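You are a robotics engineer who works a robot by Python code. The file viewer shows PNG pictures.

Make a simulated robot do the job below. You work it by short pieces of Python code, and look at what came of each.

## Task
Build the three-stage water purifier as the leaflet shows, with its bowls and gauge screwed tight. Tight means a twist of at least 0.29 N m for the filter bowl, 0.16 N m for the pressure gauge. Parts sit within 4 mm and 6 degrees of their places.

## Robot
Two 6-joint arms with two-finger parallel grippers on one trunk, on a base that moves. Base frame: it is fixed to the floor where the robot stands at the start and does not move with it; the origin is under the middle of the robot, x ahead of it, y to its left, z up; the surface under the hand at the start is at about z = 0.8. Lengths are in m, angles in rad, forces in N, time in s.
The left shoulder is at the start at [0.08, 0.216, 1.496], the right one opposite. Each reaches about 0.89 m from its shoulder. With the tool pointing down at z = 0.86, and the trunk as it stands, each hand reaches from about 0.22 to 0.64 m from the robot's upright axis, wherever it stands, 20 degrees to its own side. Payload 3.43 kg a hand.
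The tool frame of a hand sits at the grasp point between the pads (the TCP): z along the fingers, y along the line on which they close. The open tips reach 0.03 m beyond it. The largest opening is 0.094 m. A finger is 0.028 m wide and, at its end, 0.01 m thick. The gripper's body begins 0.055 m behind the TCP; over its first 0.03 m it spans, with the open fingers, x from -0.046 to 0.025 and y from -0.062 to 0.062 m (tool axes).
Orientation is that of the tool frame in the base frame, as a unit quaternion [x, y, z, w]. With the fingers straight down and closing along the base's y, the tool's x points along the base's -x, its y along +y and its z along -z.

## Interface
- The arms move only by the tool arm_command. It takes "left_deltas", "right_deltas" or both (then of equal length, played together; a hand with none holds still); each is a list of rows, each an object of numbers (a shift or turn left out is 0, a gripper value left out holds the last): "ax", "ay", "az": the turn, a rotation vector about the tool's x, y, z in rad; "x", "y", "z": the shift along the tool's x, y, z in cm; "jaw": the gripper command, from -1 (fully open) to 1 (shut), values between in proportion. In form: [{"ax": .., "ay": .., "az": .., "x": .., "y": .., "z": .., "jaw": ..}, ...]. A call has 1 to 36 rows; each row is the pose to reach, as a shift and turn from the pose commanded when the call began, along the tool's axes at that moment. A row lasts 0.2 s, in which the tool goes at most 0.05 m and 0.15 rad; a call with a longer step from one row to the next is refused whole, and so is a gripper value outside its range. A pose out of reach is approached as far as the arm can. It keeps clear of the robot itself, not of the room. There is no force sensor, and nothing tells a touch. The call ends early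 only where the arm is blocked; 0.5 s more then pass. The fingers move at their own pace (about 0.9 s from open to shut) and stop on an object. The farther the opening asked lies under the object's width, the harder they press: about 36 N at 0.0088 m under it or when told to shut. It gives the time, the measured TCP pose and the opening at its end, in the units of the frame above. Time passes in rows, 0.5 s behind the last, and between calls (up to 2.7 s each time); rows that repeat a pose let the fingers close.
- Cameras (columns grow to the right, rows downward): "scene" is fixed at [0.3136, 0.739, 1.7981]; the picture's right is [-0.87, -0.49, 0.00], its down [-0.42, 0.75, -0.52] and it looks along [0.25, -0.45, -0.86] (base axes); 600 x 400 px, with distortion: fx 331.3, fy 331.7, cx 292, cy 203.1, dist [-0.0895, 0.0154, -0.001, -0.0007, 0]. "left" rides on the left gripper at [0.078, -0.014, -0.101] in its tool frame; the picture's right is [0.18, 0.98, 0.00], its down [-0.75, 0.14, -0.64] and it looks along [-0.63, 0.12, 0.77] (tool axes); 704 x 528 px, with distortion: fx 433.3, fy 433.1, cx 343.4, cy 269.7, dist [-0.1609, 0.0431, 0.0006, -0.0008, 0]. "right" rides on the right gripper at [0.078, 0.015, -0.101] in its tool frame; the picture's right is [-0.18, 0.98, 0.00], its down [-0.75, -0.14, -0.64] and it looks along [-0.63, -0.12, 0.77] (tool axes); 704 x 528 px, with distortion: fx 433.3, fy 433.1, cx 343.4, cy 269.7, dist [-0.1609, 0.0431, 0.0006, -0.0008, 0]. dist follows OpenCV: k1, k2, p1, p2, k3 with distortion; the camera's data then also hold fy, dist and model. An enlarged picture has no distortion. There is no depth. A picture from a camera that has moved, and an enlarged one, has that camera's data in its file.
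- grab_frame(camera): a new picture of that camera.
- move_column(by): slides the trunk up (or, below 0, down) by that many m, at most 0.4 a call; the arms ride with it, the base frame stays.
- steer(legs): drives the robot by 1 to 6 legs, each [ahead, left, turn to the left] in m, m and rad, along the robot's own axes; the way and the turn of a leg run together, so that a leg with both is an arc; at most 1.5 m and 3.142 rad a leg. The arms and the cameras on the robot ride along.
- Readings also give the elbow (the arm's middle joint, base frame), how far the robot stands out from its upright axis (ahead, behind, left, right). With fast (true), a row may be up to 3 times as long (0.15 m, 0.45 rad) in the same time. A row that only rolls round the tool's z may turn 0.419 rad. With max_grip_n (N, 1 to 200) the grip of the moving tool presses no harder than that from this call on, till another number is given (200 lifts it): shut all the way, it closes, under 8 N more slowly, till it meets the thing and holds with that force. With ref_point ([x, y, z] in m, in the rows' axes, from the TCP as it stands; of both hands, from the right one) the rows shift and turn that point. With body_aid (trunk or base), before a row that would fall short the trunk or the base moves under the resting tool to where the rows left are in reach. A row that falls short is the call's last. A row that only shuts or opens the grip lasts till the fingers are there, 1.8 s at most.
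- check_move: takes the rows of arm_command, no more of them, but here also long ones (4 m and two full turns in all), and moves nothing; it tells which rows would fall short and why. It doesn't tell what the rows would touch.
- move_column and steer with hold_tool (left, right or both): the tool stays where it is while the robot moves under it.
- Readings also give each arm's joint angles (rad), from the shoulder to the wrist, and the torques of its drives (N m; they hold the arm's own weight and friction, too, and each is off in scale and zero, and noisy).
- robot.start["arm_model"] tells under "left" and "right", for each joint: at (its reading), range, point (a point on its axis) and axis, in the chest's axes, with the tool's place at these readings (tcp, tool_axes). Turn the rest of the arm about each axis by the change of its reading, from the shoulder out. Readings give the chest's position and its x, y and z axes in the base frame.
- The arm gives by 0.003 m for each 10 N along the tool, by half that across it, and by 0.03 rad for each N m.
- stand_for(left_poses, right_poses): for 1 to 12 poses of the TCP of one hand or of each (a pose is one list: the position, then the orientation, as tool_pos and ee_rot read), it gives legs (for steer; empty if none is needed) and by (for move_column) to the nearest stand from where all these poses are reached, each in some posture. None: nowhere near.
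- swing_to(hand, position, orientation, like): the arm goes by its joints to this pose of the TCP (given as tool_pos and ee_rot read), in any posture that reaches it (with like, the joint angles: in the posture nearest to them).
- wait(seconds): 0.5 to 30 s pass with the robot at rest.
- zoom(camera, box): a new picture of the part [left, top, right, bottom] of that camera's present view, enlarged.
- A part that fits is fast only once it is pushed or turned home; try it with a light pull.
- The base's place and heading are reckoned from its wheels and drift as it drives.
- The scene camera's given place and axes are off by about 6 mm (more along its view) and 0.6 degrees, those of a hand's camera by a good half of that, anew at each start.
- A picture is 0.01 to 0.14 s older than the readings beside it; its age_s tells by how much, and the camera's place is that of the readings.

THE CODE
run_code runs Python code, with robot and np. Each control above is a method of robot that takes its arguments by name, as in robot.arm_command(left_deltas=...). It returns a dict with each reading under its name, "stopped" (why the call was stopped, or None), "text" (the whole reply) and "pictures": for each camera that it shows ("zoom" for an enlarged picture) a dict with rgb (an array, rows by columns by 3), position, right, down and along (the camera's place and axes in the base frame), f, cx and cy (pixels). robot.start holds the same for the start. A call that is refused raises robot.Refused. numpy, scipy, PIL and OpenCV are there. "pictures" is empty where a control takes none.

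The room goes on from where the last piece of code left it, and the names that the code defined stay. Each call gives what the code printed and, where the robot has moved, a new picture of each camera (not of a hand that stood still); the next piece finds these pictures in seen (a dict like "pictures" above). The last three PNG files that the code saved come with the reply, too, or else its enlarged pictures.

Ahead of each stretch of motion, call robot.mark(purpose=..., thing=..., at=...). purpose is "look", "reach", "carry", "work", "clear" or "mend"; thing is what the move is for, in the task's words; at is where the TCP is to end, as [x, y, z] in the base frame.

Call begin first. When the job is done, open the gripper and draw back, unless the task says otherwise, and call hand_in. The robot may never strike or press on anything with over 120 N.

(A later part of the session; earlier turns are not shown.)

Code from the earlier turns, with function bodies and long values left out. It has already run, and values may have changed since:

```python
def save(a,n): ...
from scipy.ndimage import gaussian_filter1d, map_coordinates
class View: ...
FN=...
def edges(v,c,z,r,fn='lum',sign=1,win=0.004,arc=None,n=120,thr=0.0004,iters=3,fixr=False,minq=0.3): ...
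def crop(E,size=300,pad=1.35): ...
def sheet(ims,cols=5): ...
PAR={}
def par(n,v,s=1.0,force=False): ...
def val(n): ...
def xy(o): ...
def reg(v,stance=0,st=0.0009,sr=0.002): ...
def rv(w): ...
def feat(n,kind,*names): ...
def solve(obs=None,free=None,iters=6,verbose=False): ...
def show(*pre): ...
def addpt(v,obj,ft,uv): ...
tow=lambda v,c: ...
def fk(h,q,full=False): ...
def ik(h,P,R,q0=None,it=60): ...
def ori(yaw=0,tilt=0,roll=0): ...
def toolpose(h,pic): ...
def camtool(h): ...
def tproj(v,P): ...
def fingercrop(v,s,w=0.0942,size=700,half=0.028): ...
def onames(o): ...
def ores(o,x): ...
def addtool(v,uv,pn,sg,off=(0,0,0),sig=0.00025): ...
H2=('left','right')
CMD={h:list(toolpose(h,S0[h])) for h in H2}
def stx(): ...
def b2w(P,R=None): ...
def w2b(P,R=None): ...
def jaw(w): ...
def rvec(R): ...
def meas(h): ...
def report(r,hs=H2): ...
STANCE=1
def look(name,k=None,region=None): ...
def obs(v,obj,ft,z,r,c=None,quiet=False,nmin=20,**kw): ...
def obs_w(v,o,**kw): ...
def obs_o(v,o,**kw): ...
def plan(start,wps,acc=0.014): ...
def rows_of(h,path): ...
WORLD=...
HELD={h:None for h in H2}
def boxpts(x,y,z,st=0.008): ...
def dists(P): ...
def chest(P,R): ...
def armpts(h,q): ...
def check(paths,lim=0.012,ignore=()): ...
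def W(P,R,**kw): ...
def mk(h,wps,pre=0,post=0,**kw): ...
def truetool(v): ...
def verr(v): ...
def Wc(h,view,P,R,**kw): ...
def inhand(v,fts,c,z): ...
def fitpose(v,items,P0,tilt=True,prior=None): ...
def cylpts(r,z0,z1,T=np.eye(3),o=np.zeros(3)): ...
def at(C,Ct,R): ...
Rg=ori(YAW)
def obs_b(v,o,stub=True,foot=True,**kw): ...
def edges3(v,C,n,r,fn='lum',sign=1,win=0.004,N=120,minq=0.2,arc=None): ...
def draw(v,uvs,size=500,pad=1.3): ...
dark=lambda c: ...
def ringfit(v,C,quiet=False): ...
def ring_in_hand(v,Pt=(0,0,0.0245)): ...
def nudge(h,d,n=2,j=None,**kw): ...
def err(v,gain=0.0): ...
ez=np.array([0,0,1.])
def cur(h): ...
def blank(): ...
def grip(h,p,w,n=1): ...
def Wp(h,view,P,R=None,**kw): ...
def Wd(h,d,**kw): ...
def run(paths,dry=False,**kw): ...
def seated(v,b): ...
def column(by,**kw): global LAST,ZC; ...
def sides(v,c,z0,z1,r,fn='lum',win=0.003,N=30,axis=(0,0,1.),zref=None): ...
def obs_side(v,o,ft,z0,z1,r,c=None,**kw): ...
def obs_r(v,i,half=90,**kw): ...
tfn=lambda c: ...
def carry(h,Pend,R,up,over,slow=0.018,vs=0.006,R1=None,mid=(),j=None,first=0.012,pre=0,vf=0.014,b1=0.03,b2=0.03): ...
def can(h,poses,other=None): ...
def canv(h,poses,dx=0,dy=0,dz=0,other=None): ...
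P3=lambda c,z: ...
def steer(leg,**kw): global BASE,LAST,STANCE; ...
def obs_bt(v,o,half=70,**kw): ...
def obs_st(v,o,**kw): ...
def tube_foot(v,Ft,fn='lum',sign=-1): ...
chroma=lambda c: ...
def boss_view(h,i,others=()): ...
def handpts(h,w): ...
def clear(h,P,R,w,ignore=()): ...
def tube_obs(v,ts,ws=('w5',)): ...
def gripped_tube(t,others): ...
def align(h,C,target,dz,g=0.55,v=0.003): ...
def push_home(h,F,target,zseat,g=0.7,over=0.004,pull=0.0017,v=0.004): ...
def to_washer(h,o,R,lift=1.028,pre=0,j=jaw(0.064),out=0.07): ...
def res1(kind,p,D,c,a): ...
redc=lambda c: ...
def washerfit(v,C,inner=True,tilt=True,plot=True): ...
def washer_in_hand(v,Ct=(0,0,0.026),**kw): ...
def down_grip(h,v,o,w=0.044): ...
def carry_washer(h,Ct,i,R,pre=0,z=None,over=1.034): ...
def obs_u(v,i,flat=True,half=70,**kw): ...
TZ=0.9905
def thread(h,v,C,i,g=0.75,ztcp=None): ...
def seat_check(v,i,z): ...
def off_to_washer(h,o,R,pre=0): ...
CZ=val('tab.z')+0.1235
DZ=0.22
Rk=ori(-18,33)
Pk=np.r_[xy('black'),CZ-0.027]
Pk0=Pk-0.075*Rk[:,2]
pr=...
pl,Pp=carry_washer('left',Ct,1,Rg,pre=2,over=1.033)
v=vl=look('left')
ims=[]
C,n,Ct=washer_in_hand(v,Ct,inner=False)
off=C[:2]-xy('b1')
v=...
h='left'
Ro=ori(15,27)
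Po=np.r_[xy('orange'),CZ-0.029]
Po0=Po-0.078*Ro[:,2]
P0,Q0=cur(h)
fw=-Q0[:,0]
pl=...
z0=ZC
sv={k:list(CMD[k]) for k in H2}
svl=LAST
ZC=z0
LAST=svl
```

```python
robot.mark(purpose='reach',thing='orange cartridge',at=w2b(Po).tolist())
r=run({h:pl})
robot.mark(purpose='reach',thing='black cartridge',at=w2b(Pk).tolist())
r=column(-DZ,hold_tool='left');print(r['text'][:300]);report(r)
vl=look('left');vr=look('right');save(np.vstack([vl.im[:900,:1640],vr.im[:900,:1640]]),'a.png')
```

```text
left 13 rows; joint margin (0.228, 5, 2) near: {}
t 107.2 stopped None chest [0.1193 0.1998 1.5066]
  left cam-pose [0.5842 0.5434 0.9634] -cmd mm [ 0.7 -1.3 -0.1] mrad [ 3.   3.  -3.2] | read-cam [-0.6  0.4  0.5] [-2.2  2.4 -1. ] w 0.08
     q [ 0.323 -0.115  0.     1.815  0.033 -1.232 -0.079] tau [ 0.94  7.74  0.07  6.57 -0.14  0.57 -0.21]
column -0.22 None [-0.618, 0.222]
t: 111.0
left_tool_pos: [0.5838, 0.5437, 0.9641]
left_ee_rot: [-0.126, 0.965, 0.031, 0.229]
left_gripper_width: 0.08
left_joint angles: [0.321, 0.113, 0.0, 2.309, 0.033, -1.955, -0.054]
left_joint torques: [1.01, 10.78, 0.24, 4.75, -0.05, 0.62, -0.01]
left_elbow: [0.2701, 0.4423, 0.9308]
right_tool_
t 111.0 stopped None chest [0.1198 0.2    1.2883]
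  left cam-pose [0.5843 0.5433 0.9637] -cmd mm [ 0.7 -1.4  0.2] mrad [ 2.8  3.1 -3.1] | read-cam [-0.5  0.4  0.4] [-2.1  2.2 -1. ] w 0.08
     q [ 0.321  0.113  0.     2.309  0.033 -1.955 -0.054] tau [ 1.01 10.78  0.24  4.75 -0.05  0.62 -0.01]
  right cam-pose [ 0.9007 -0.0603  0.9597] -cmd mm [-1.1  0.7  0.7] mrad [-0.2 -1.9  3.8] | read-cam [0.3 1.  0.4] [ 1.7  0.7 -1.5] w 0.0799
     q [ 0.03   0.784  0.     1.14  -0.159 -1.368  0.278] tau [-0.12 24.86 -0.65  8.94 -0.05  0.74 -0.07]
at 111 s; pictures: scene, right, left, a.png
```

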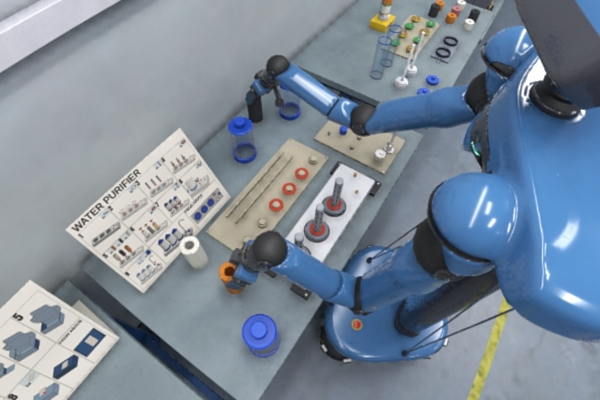

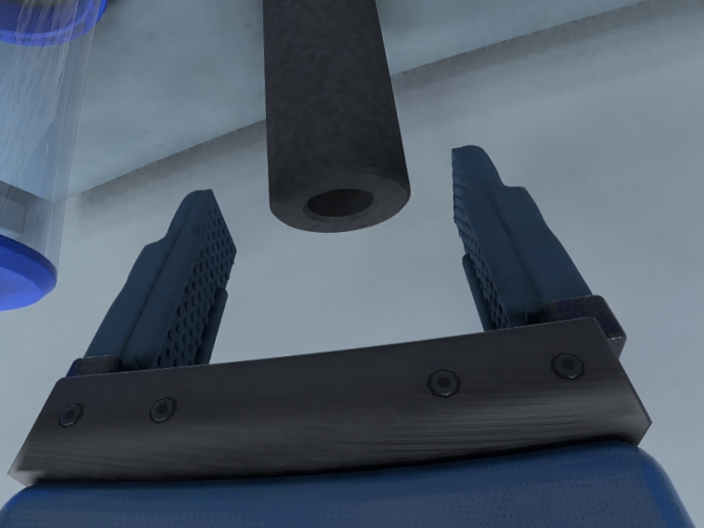

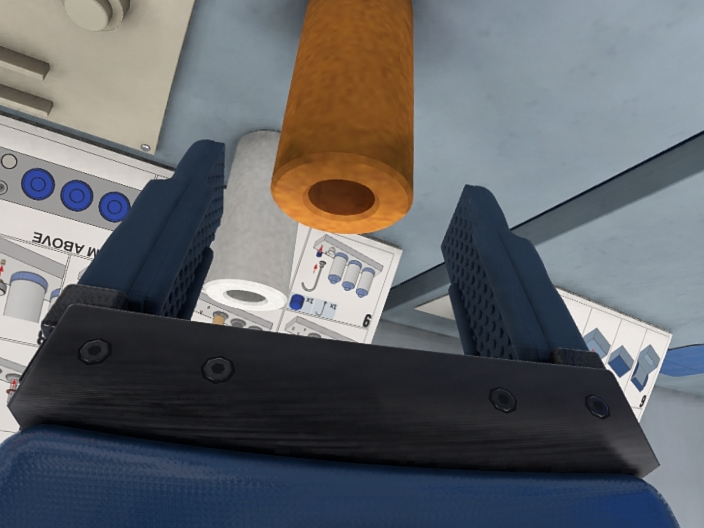

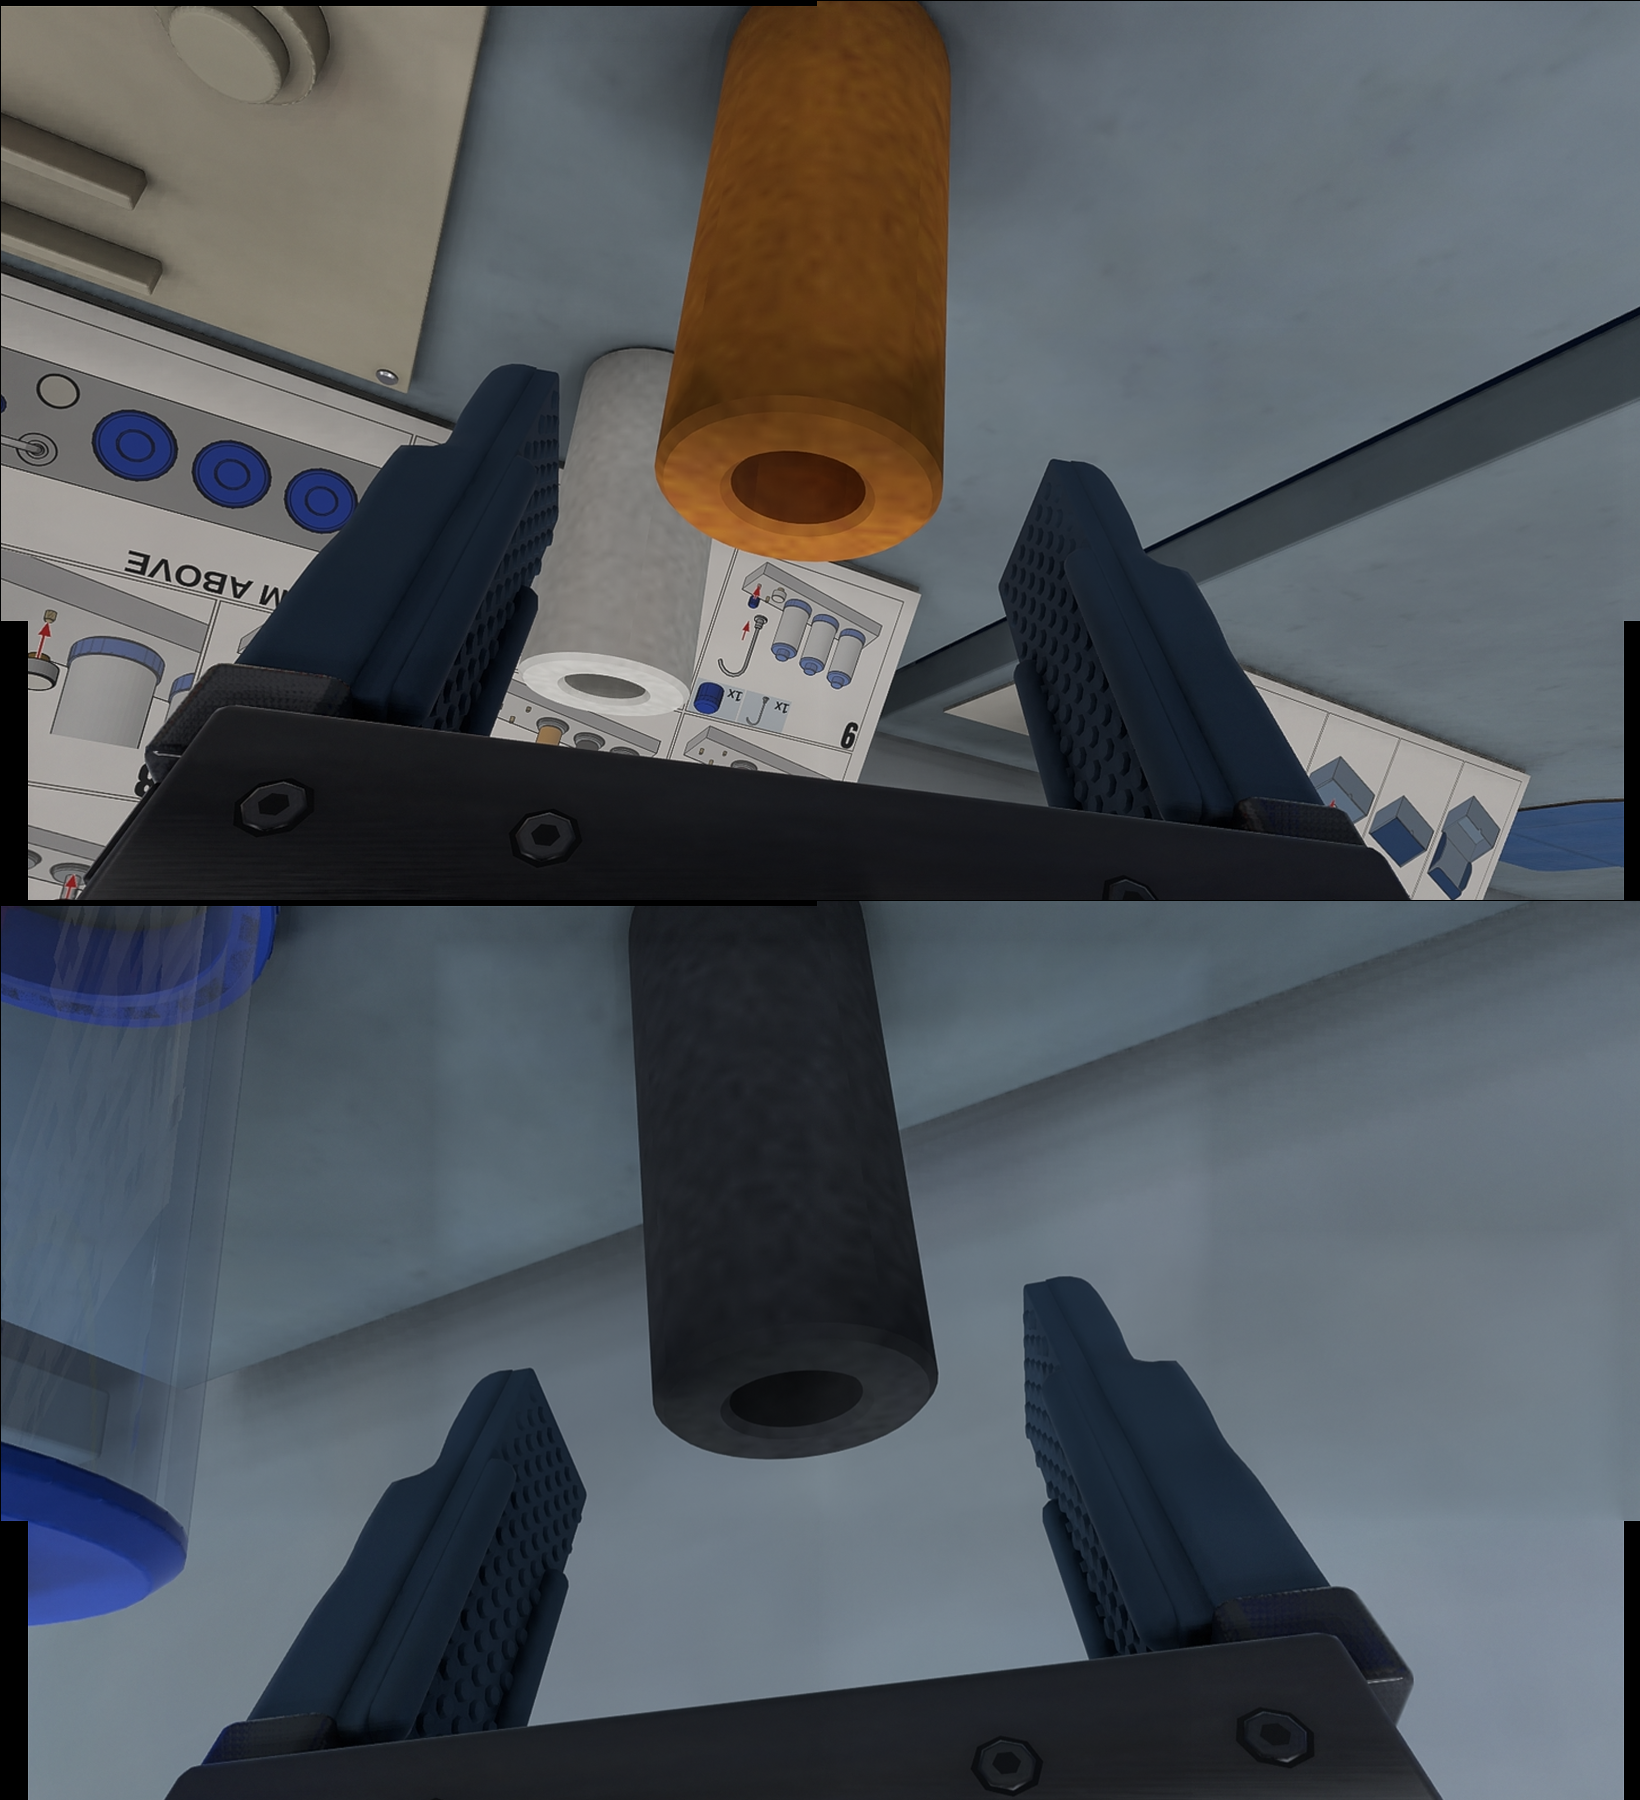

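```python
feat('cside','cyl','tab.z','c.zc','c.r');par('c.zt',0.9225,0.002);par('c.rt',0.0265,0.002);feat('ctopf','circ','c.zt','c.rt');par('c.zb',0.920,0.002);PAR['c.ri']=[0.014,0.014,0.002];feat('cbore','circ','c.zb','c.ri')
CFN={'orange':'yel','black':lambda c:np.log(c.mean(-1)+10)*50,'white':'rgb'}
def obs_c(v,o,far=True,bore=True,z0=0.83):
    t=tow(v,xy(o));fn=CFN[o];obs_side(v,o,'cside',z0,0.912,0.0287,fn=fn,win=0.004)
    if far:obs(v,o,'ctopf',val('c.zt'),val('c.rt'),fn=fn,sign=0,arc=(t+180,50),win=0.005)
    if bore:obs(v,o,'cbore',val('c.zb'),val('c.ri'),fn=lambda c:np.log(c.mean(-1)+10)*50,sign=-1,arc=(t+180,70),win=0.004)
ims=[];obs_c(vl,'orange');obs_c(vr,'black');addpt(vl,'sBL','scr',(387,376.5));obs(vl,'white','cbot',val('tab.z'),0.0287,sign=1,arc=(tow(vl,xy('white'))-20,45),win=0.005)
obs(vl,'white','cbore',0.92,0.014,sign=-1,arc=(tow(vl,xy('white'))+180,70),win=0.005)
solve();verr(vl);err(vl);verr(vr);err(vr);show('c.','tab','orange','black','white')
for v_,o in((vl,'orange'),(vr,'black')):P,R=truetool(v_);print(o,'top in tool',R.T@(np.r_[xy(o),val('c.zt')]-P))
save(sheet(ims,4),'a.png')
```

```text
sides orange [30, 30]
  left orange ctopf d mm [1.6 1.7] r 0.0279 n 103 rms 0.11
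  left orange cbore d mm [3.2 1.9] r 0.0139 n 120 rms 0.04
  sides black [30, 30]
  right black ctopf d mm [ 3.1 -2.1] r 0.0273 n 120 rms 0.07
  right black cbore d mm [ 3.9 -2.5] r 0.0140 n 120 rms 0.04
  left white cbot d mm [2.7 1.8] r 0.0302 n 40 rms 0.05
  left white cbore d mm [4.7 1.7] r 0.0139 n 118 rms 0.17
solved 462 rms mm 0.092 bad [('v2', 'sFL', 'tool', 0.43)]
  view err mm/mrad [-0.8 -0.8 -0.7 -1.1 -1.5 -0. ]
  true-cmd mm [-0.  -2.3 -0.5] mrad [ 1.8  1.6 -3.1]
  view err mm/mrad [ 0.2  0.4 -0.8  0.6  1.1  0.4]
  true-cmd mm [-1.   1.2 -0.2] mrad [ 0.4 -0.8  4.2]
tab.z=0.8001(0.5)  c.z=0.9210(0.0)  c.r=0.0288(0.1)  c.ri=0.0136(0.1)  c.zc=0.9216(0.5)  orange.x=0.6161(0.7)  orange.y=0.5509(0.6)  white.x=0.7615(0.7)  white.y=0.5427(0.6)  black.x=0.9374(0.8)  black.y=-0.0776(0.8)  c.zt=0.9230(0.5)  c.rt=0.0272(0.3)  c.zb=0.9211(0.5)
orange top in tool [-0.014   0.0023  0.0521]
black top in tool [-0.0157 -0.0012  0.0529]
at 111 s; pictures: a.png
```

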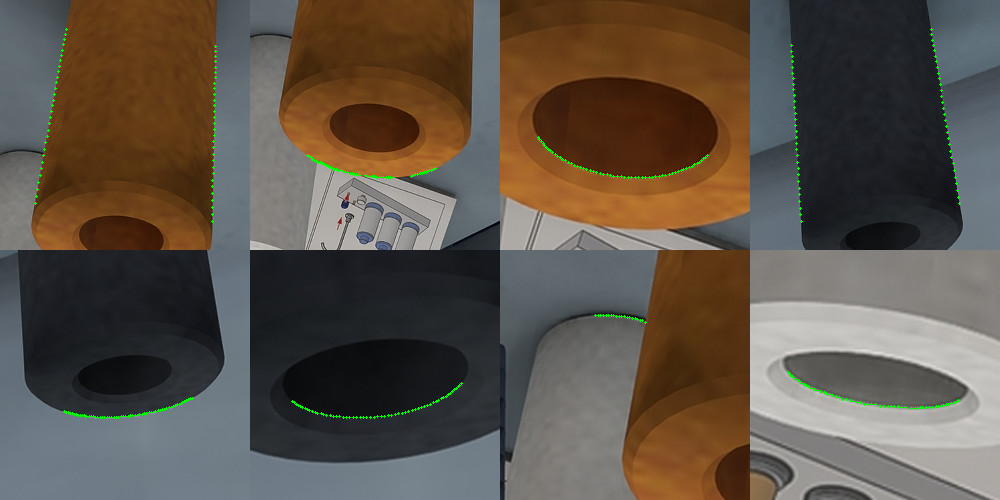

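```python
CZ=val('c.zt');CH=CZ-val('tab.z')
Po=np.r_[xy('orange'),CZ-0.029];Pk=np.r_[xy('black'),CZ-0.027]
err(vl,0.6);err(vr,0.6)
def goin(h,v,P,w,slow=0.012):
    d=P-truetool(v)[0];u=d/np.linalg.norm(d)
    return grip(h,mk(h,[Wd(h,d-0.02*u,v=0.022),Wd(h,d,v=0.008)]),w)
del WORLD['orange'],WORLD['black']
robot.mark(purpose='reach',thing='orange and black cartridges',at=w2b(Po).tolist())
r=run({'left':goin('left',vl,Po,0.047),'right':goin('right',vr,Pk,0.047)})
vl=look('left');vr=look('right');save(np.vstack([vl.im[:900,:1640],vr.im[:900,:1640]]),'a.png')
```

```text
true-cmd mm [-0.  -2.3 -0.5] mrad [ 1.8  1.6 -3.1]
  true-cmd mm [-1.   1.2 -0.2] mrad [ 0.4 -0.8  4.2]
  left 8 rows; joint margin (0.085, 5, 0) near: {}
  right 8 rows; joint margin (0.271, 3, 7) near: {}
t 113.7 stopped None chest [0.1198 0.1999 1.2882]
  left cam-pose [0.6188 0.5557 0.8927] -cmd mm [ 1.   0.8 -1.5] mrad [1.9 3.6 6.7] | read-cam [-1.8 -0.3  0.7] [ 0.1 -1.4 -0.1] w 0.0607
     q [ 0.319  0.084  0.     2.08   0.026 -1.698 -0.054] tau [ 0.88 11.37  0.69  5.78 -0.19  0.58 -0.03]
  right cam-pose [ 0.941  -0.0734  0.8961] -cmd mm [0.  0.8 0.1] mrad [-1.   1.7  1.8] | read-cam [0.5 1.1 0.3] [ 0.3 -2.1 -2.6] w 0.0616
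     q [ 0.051  0.949  0.     0.616 -0.171 -1.012  0.319] tau [-0.53 27.67 -0.5   9.15 -0.07  0.64 -0.05]
at 114 s; pictures: scene, right, left, a.png
```

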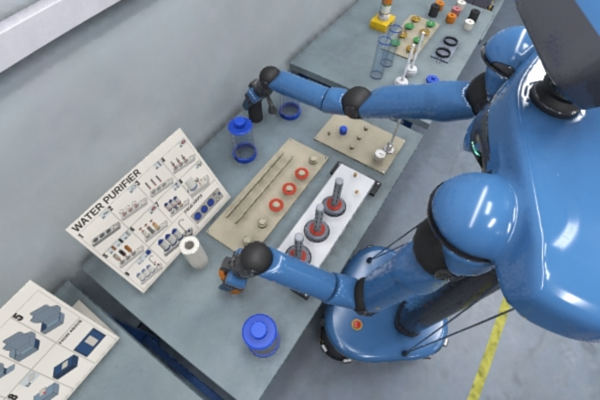

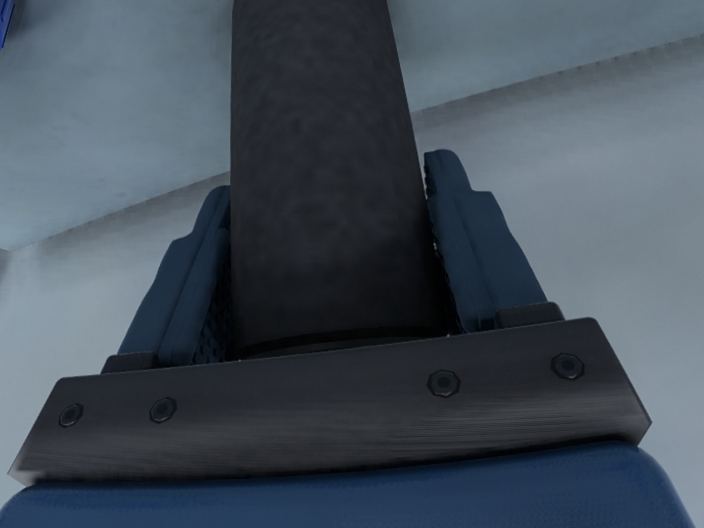

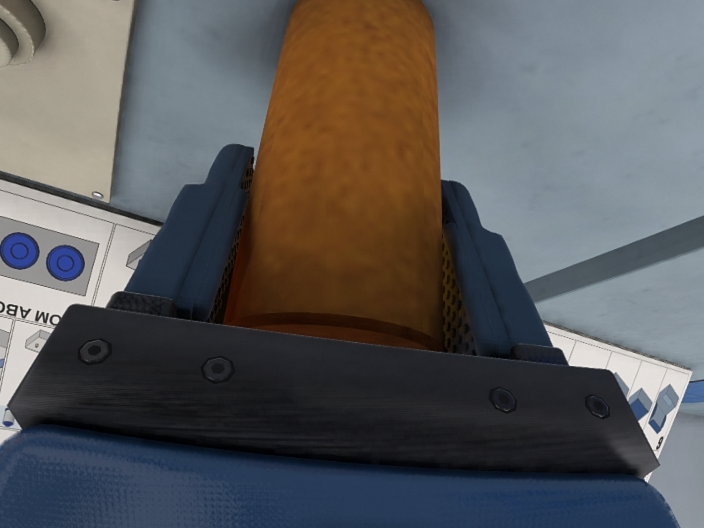

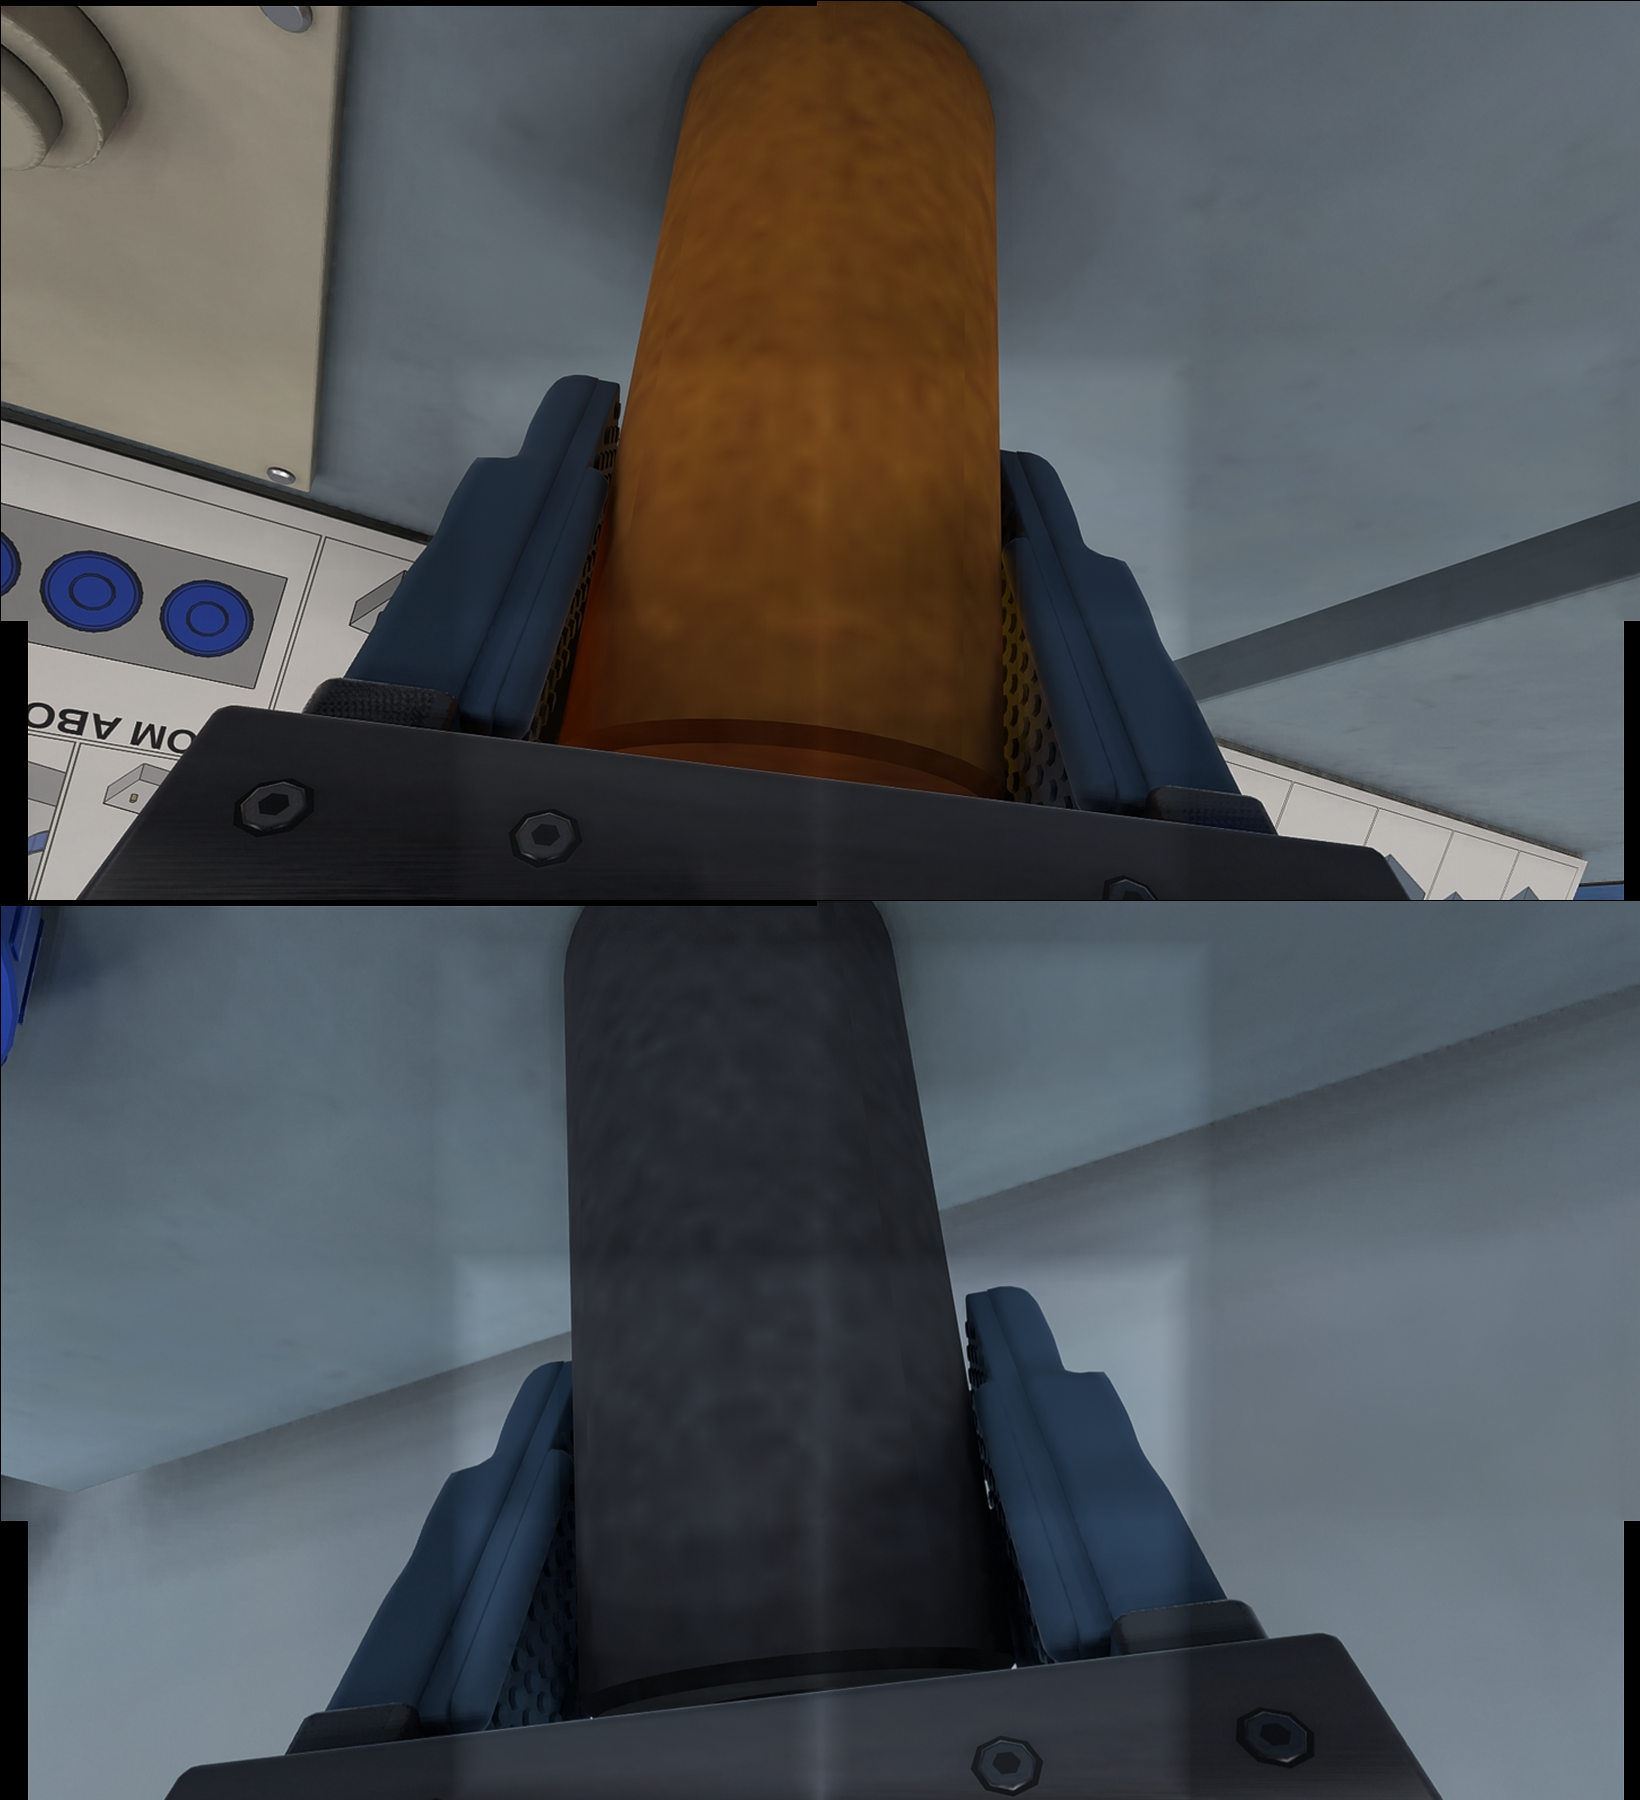

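```python
CR=0.0288;lg=lambda c:np.log(c.mean(-1)+10)*50
def cart_in_hand(v,o,T):
    """T=(foot in tool, axis in tool)"""
    P,R=truetool(v);F=P+R@T[0];n=R@T[1]
    for it_ in range(2):
        S=sides(v,F,F[2]+0.022*n[2],F[2]+0.072*n[2],CR,fn=CFN[o],win=0.004,axis=n,zref=F[2],N=40)
        top=edges3(v,F+n*(CH-0.0016),n,CR,lg,-1 if o!='white' else 0,0.0035,N=50,arc=(tow(v,F),35),minq=0.3)
        it=[('cyl',(0,CH,CR),S[0]),('cyl',(0,CH,CR),S[1])]+([('circ',(CH-0.0016,CR),top)] if len(top)>10 else [])
        it=[i for i in it if len(i[2])];F0=F.copy()
        F,n,sd=fitpose(v,it,F,prior=lambda x:np.array([(x[2]-F0[2])/0.002]))
    ims.append(draw(v,[i[2] for i in it],400));T=(R.T@(F-P),R.T@n)
    print(o,'foot',F,'axis',n,'| in tool',T[0],T[1],'sd',np.round(sd*1e3,2),[len(i[2]) for i in it]);return F,n,T
addpt(vl,'sBL','scr',(281,475));solve();ims=[];TC={}
for v_,o in((vl,'orange'),(vr,'black')):
    P,R=truetool(v_);TC[o]=(R.T@(np.r_[xy(o),val('tab.z')]-P),R.T@ez);print(TC[o]);F,n,TC[o]=cart_in_hand(v_,o,TC[o])
save(sheet(ims),'a.png')
```

```text
solved 468 rms mm 0.093 bad [('v2', 'sFL', 'tool', 0.43)]
(array([ 0.0429, -0.0006,  0.0823]), array([-0.4508,  0.0034, -0.8926]))
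orange foot [0.617  0.5514 0.8   ] axis [-0.0029 -0.0001  1.    ] | in tool [ 0.042  -0.0003  0.0829] [-0.4483  0.004  -0.8939] sd [0.34 0.15 0.36 2.68 6.52] [37, 38, 50]
(array([ 0.0524, -0.0002,  0.0803]), array([-0.5439, -0.0011, -0.8392]))
black foot [ 0.9371 -0.0774  0.8028] axis [0.0005 0.0002 1.    ] | in tool [ 0.0513 -0.0002  0.078 ] [-0.5442 -0.0008 -0.839 ] sd [0.42 0.24 2.   4.88 8.26] [32, 37]
at 114 s; pictures: a.png
```

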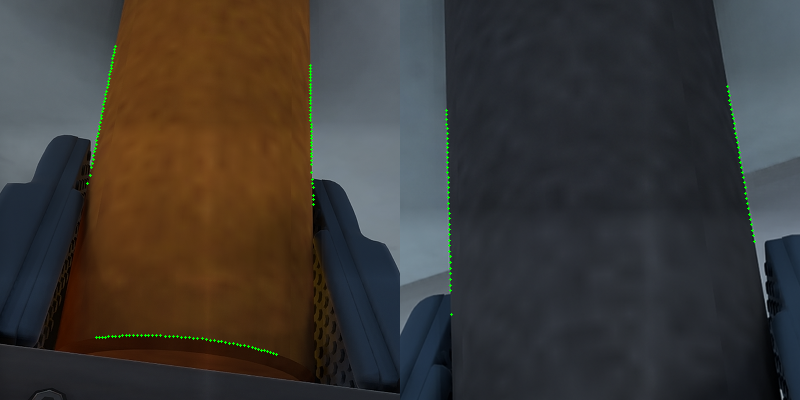

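```python
def edgesZ(v,C,n,r,fn,sign,win,arc,N=50,minq=0.3):
    """horizontal edge on a cylinder's wall; sign=+1: higher in fn below the edge"""
    n=np.asarray(n,float);a=np.cross([0,1,0],n);a/=np.linalg.norm(a);b=np.cross(n,a)
    th=np.radians(arc[0]+np.linspace(-arc[1],arc[1],N));e=np.outer(np.cos(th),a)+np.outer(np.sin(th),b)
    px=np.linalg.norm(C-v.p)/v.f;ds=np.arange(-win-4*px,win+4*px,px/3);uv=v.proj(C+e[:,None]*r+n*ds[None,:,None]);col=v.samp(uv)
    g=-gaussian_filter1d((FN[fn] if isinstance(fn,str) else fn)(col),3,axis=1,order=1);g=g*sign if sign else abs(g);g[:,abs(ds)>win]=0
    i=g.argmax(1);gm=g[np.arange(N),i];ok=(gm>minq*np.percentile(gm,75))&(abs(ds[i])<win-px)&(col.sum(-1)>0).all(1)
    if ok.sum():ok&=abs(ds[i]-np.median(ds[i][ok]))<0.0008
    return uv[np.arange(N),i][ok]
def cart_in_hand(v,o,T):
    P,R=truetool(v);F=P+R@T[0];n=R@T[1];F0=F.copy()
    for it_ in range(2):
        S=sides(v,F,F[2]+0.022*n[2],F[2]+0.072*n[2],CR,fn=CFN[o],win=0.004,axis=n,zref=F[2],N=40)
        top=edgesZ(v,F+n*(CH-0.0016),n,CR,lg,1 if o!='white' else 0,0.004 if it_==0 else 0.0015,(tow(v,F),30))
        it=[i for i in [('cyl',(0,CH,CR),S[0]),('cyl',(0,CH,CR),S[1]),('circ',(CH-0.0016,CR),top)] if len(i[2])>8]
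        F,n,sd=fitpose(v,it,F,prior=lambda x:np.array([(x[2]-F0[2])/0.001]))
    ims.append(draw(v,[i[2] for i in it],400));T=(R.T@(F-P),R.T@n)
    print(o,'foot',F,'axis',n,'| in tool',T[0],T[1],'sd',np.round(sd*1e3,2),[len(i[2]) for i in it]);return F,n,T
ims=[];TC['black']=(np.array([0.0524,-0.0002,0.0803]),TC['black'][1]);F,n,TC['black']=cart_in_hand(vr,'black',TC['black'])
def hold(h,T,r,H,w):
    n=T[1];HELD[h]=dict(w=w,pts=cylpts(r,0,H,T=rv(np.cross(ez,n)/np.linalg.norm(np.cross(ez,n))*np.arccos(n[2])),o=T[0]))
hold('left',TC['orange'],CR,CH,0.061);hold('right',TC['black'],CR,CH,0.061)
robot.mark(purpose='carry',thing='orange and black cartridges',at=(CMD['left'][0]+DZ*ez).tolist())
r=column(DZ);report(r)
vl=look('left');vr=look('right')
for v_,o in((vl,'orange'),(vr,'black')):F,n,TC[o]=cart_in_hand(v_,o,TC[o])
save(sheet(ims),'a.png')
```

```text
black foot [ 0.9371 -0.0774  0.801 ] axis [0.0013 0.0001 1.    ] | in tool [ 0.0523 -0.0002  0.0794] [-0.5449 -0.0005 -0.8385] sd [0.26 0.13 0.22 2.48 4.93] [33, 37, 50]
column 0.21789999999999998 None [-0.838, 0.002]
t 117.0 stopped None chest [0.1205 0.1994 1.5054]
  left cam-pose [0.6195 0.5554 1.1128] -cmd mm [1.7 0.5 0.8] mrad [-0.1  3.   6.1] | read-cam [-1.7  0.7 -0.2] [-0.3  2.9  0.1] w 0.0607
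     q [ 0.318  0.086  0.     2.082  0.024 -1.702 -0.052] tau [ 0.63 13.05  0.4   7.22 -0.04  0.62 -0.1 ]
  right cam-pose [ 0.9407 -0.0725  1.1148] -cmd mm [-0.3  1.6  0.8] mrad [ 2.1 -0.6  0.3] | read-cam [ 0.5  0.7 -0.8] [-1.1  2.4  1.6] w 0.0616
     q [ 0.051  0.948  0.     0.623 -0.169 -1.018  0.319] tau [ 0.21 29.15 -0.37 10.28 -0.08  0.78 -0.11]
orange foot [0.6182 0.5523 1.0205] axis [-0.0133 -0.0029  0.9999] | in tool [ 0.0413 -0.0002  0.0826] [-0.4386  0.0026 -0.8987] sd [0.34 0.15 0.36 2.65 6.42] [40, 38, 50]
black foot [ 0.937  -0.0763  1.0198] axis [-0.0024 -0.0028  1.    ] | in tool [ 0.0522 -0.0001  0.0794] [-0.5437 -0.0008 -0.8393] sd [0.25 0.13 0.22 2.42 4.84] [33, 36, 48]
at 117 s; pictures: scene, right, left, a.png
```

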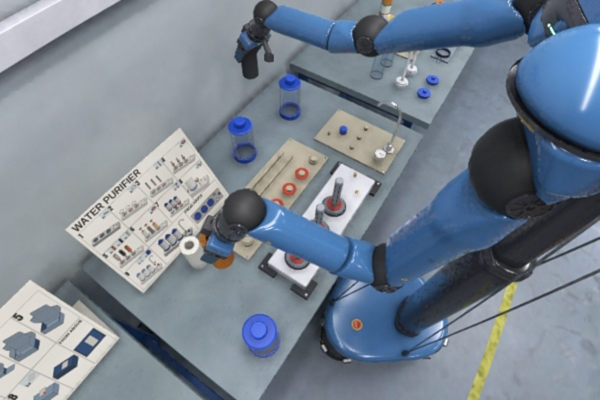

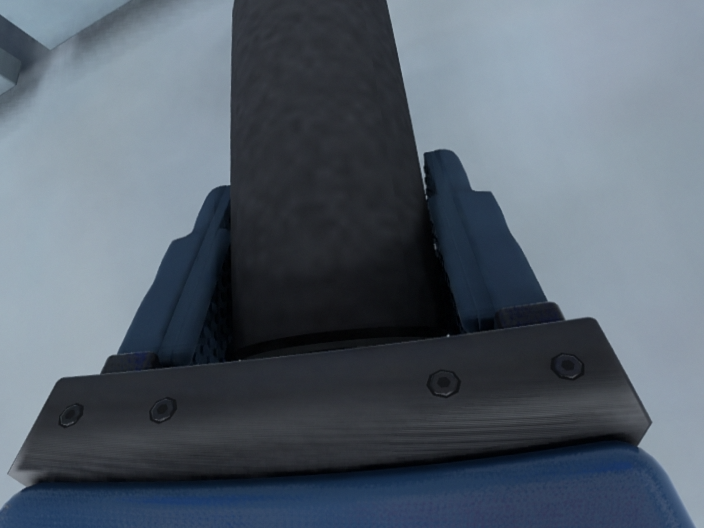

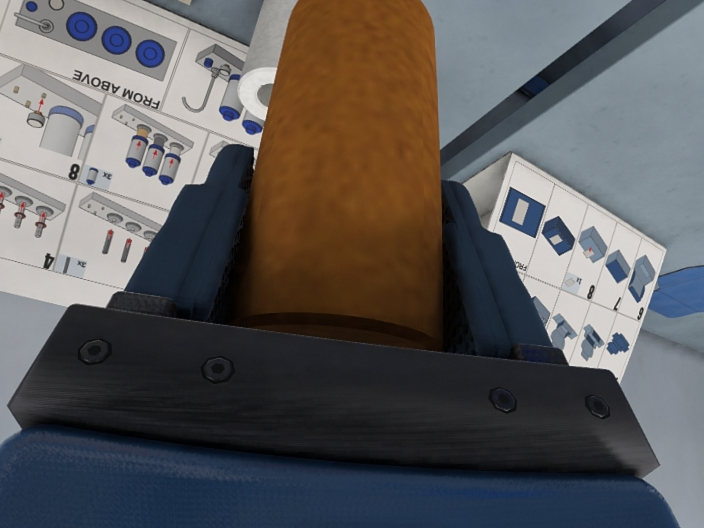

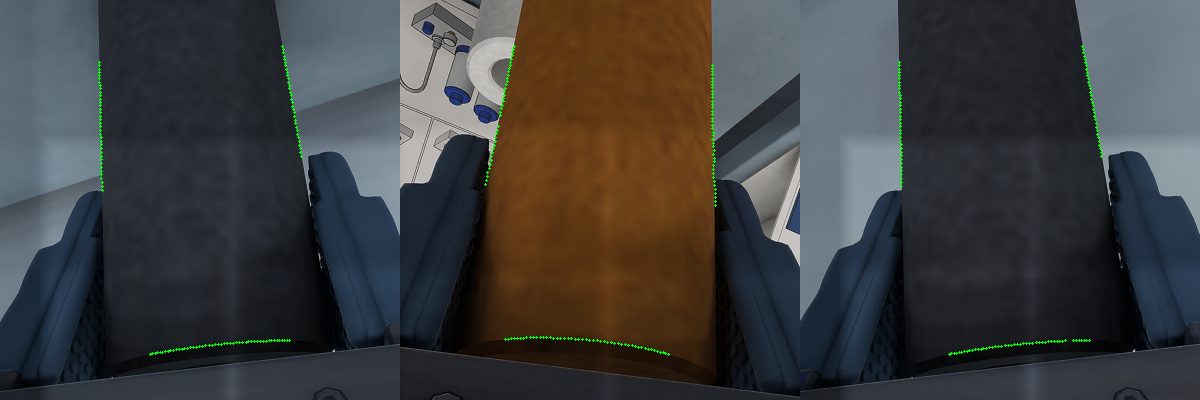

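```python
h='left';TC['orange']=(np.array([0.0418,-0.0003,0.0827]),np.array([-0.4445,0.003,-0.8958]))
def upright(R,T):
    n=R@T[1];w=np.cross(n,ez);return rv(w)@R
Rp=upright(ori(-25,27),TC['orange']);Pp=at(np.r_[xy('b2'),TZ+0.005],TC['orange'][0],Rp)
p={h:mk(h,[W([0.55,0.33,1.113],upright(ori(-10,27),TC['orange']),blend=0.1),W(Pp+0.022*ez,Rp,blend=0.012),W(Pp+0.010*ez,Rp),W(Pp,Rp,v=0.005)])}
robot.mark(purpose='carry',thing='orange cartridge',at=w2b(Pp-0.14*ez).tolist())
r=run(p);v=vl=look(h);save(v.im,'a.png');vs=View('scene',6,(270,140,390,260));save(vs.im,'b.png')
```

```text
left 15 rows; joint margin (0.232, 3, 8) near: {}
t 121.0 stopped None chest [0.1201 0.1991 1.5055]
  left cam-pose [0.4718 0.1782 1.0898] -cmd mm [2.1 1.4 1.6] mrad [3.5 0.5 2.3] | read-cam [-1.1 -0.7 -0.4] [ 0.3  1.2 -1.8] w 0.0607
     q [-0.824 -0.143  0.     2.251 -0.171 -1.679  0.323] tau [ 0.37  7.22  0.1   7.13 -0.41  0.55  0.02]
at 121 s; pictures: scene, left, a.png, b.png
```

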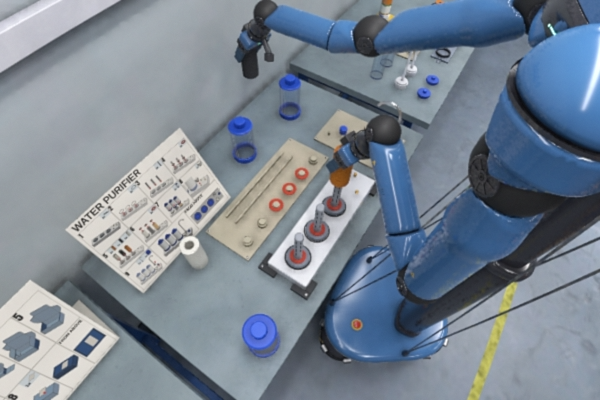

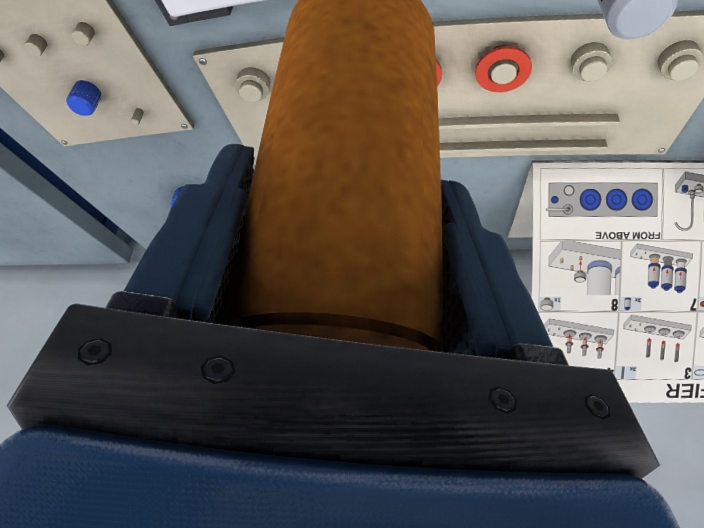

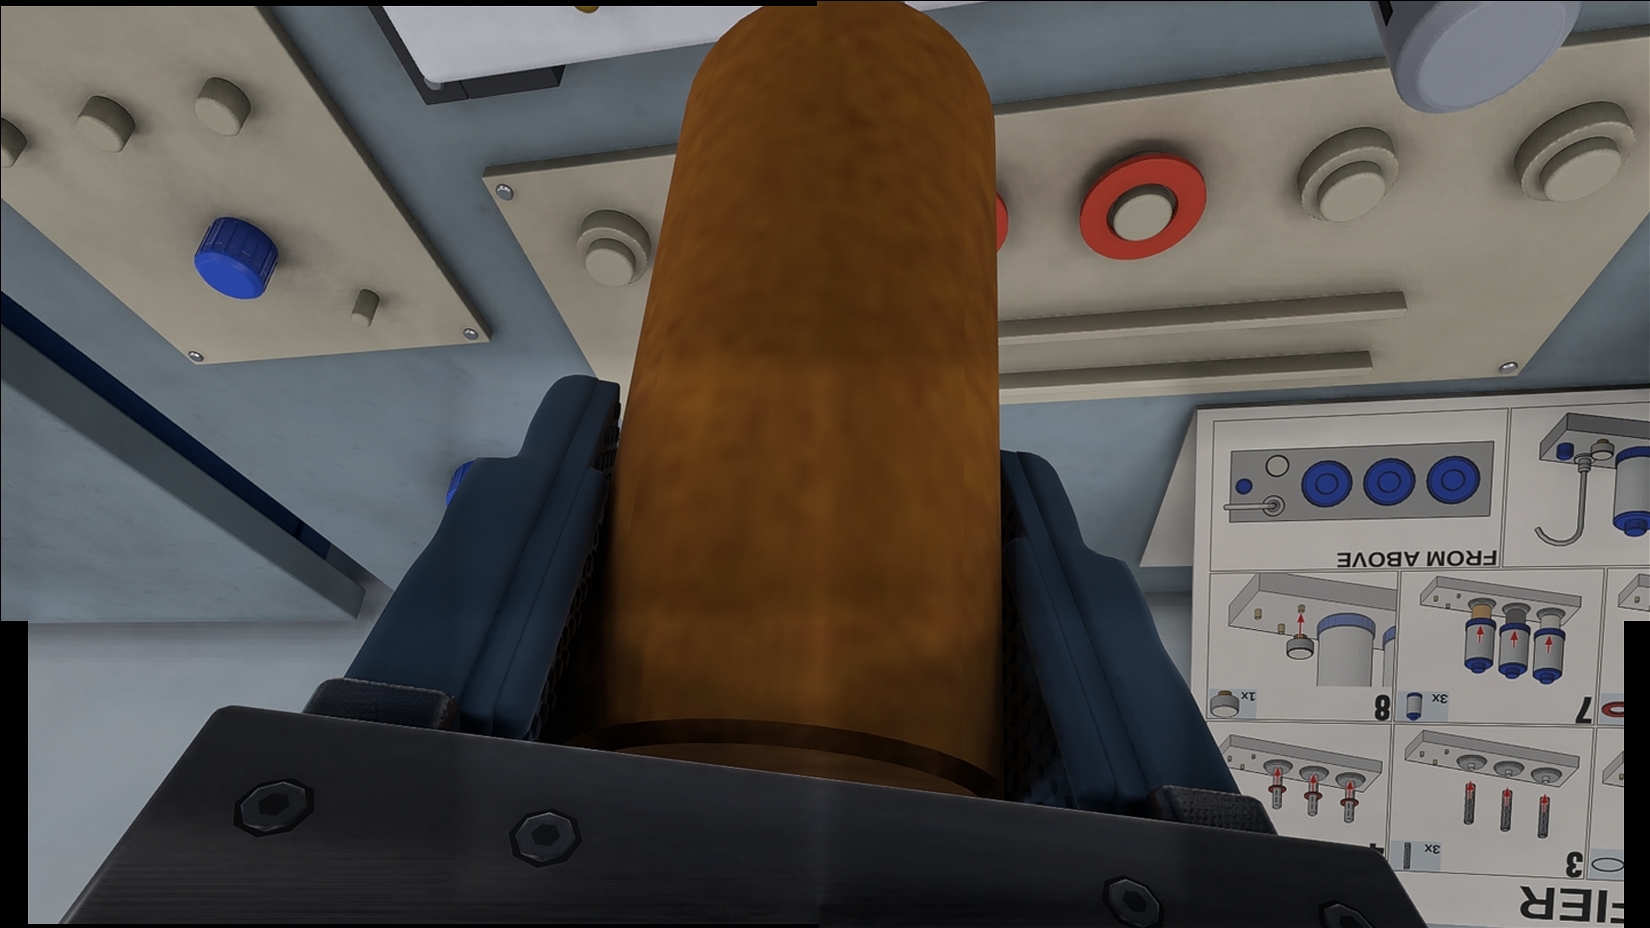

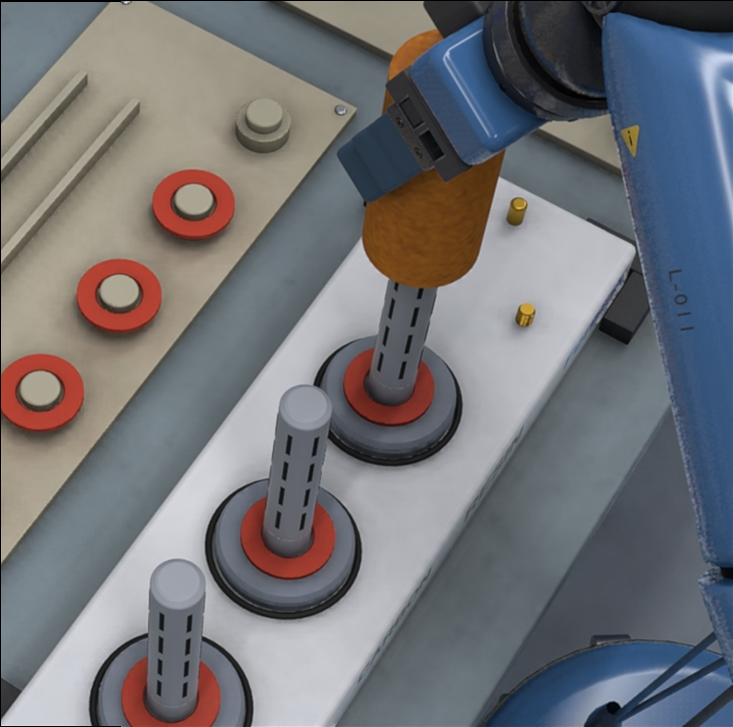

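```python
def screws(v,names=('sFL','sBL','sFR','sBR','tBL','tBR','tFL','tFR','fBL','fFL','fBR','fFR'),show_=True):
    """bright screw heads near where the fit expects them"""
    for o in names:
        ft='fix' if o[0]=='f' else 'scr';P=np.r_[xy(o),val(ft+'.z')]
        if (P-v.p)@v.R[:,2]<0.05:continue
        m=v.proj(P)
        if not(20<m[0]<v.im.shape[1]-20 and 20<m[1]<v.im.shape[0]-20):continue
        e=edges(v,P,P[2]-0.0004,0.0039,fn='rgb',sign=0,win=0.0025,iters=3,n=60,thr=0.0004,minq=0.25)
        if e and e['n']>36 and abs(e['r']-0.0038)<0.0008:
            addpt(v,o,ft,v.proj(np.r_[e['c'],P[2]-0.0004]));print('  screw',o,np.round((e['c']-P[:2])*1e3,1),'r %.4f'%e['r'],e['n'])
ims=[]
for o,uv in(('sFR',(504.5,191.5)),('tBL',(470.5,333.5)),('tBR',(196,356)),('sBL',(1508.5,367.5))):addpt(v,o,'scr',uv)
obs_w(v,'w2');obs(v,'u1','uflat',val('u.zt'),0.0096,sign=0,arc=(tow(v,xy('u1'))+180,100),win=0.003)
reg(vs,STANCE);obs_u(vs,0);obs_u(vs,1);obs_r(vs,1);obs_r(vs,2)
solve();verr(v);err(v);show('u')
F,n,T=cart_in_hand(v,'orange',TC['orange']);P,R=truetool(v);F=P+R@TC['orange'][0];print('foot',F,'off',(F[:2]-xy('b2'))*1e3,'axis',R@TC['orange'][1])
e=edges(vs,F,F[2]+0.0016,CR,fn='yel',sign=1,arc=(tow(vs,F),80),win=0.004,fixr=True);ims.append(crop(e,250));print('scene says',(e['c']-xy('b2'))*1e3)
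save(sheet(ims,6),'a.png')
```

```text
left w2 wout d mm [2.6 1.4] r 0.0260 n 80 rms 0.19
  left u1 uflat d mm [-0.5 -1.3] r 0.0123 n 91 rms 0.10
  scene u0 uflat d mm [-0.4  0.6] r 0.0111 n 67 rms 0.16
  scene u0 ush d mm [-1.1 -1.4] r 0.0125 n 120 rms 0.02
  scene u1 uflat d mm [0.4 0.6] r 0.0111 n 57 rms 0.18
  scene u1 ush d mm [-0.4 -1.6] r 0.0123 n 103 rms 0.07
  scene r1 rout d mm [-0.6 -0.7] r 0.0416 n 120 rms 0.05
  scene r2 rout d mm [-0.3 -0.6] r 0.0417 n 89 rms 0.04
solved 474 rms mm 0.221 bad [('v2', 'sFL', 'tool', 0.45), ('v36', 't2', 'tflat', 0.39), ('v63', 'u1', 'uflat', 1.31), ('v64', 'u0', 'uflat', 1.87), ('v64', 'u1', 'uflat', 1.88)]
  view err mm/mrad [-1.8  1.3 -1.5 -4.5 -1.3 -1.9]
  true-cmd mm [0.3 2.2 0.4] mrad [-0.9 -0.7  0.4]
u.zt=0.9903(0.4)  u.z=0.9884(0.4)  u1.x=0.4763(0.5)  u1.y=0.2837(0.5)  u0.x=0.4851(0.5)  u0.y=0.3938(0.5)  u2.x=0.4660(0.5)  u2.y=0.1745(0.5)
orange foot [0.4672 0.1764 0.9961] axis [-0.0023  0.0021  1.    ] | in tool [ 0.0417 -0.0003  0.0825] [-0.4428  0.0033 -0.8966] sd [0.35 0.13 0.35 2.33 6.56] [39, 40, 50]
foot [0.4672 0.1765 0.9959] off [0.434  2.2045] axis [-0.0007  0.0009  1.    ]
scene says [0.4374 1.076 ]
at 121 s; pictures: none, as the robot has not moved
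```

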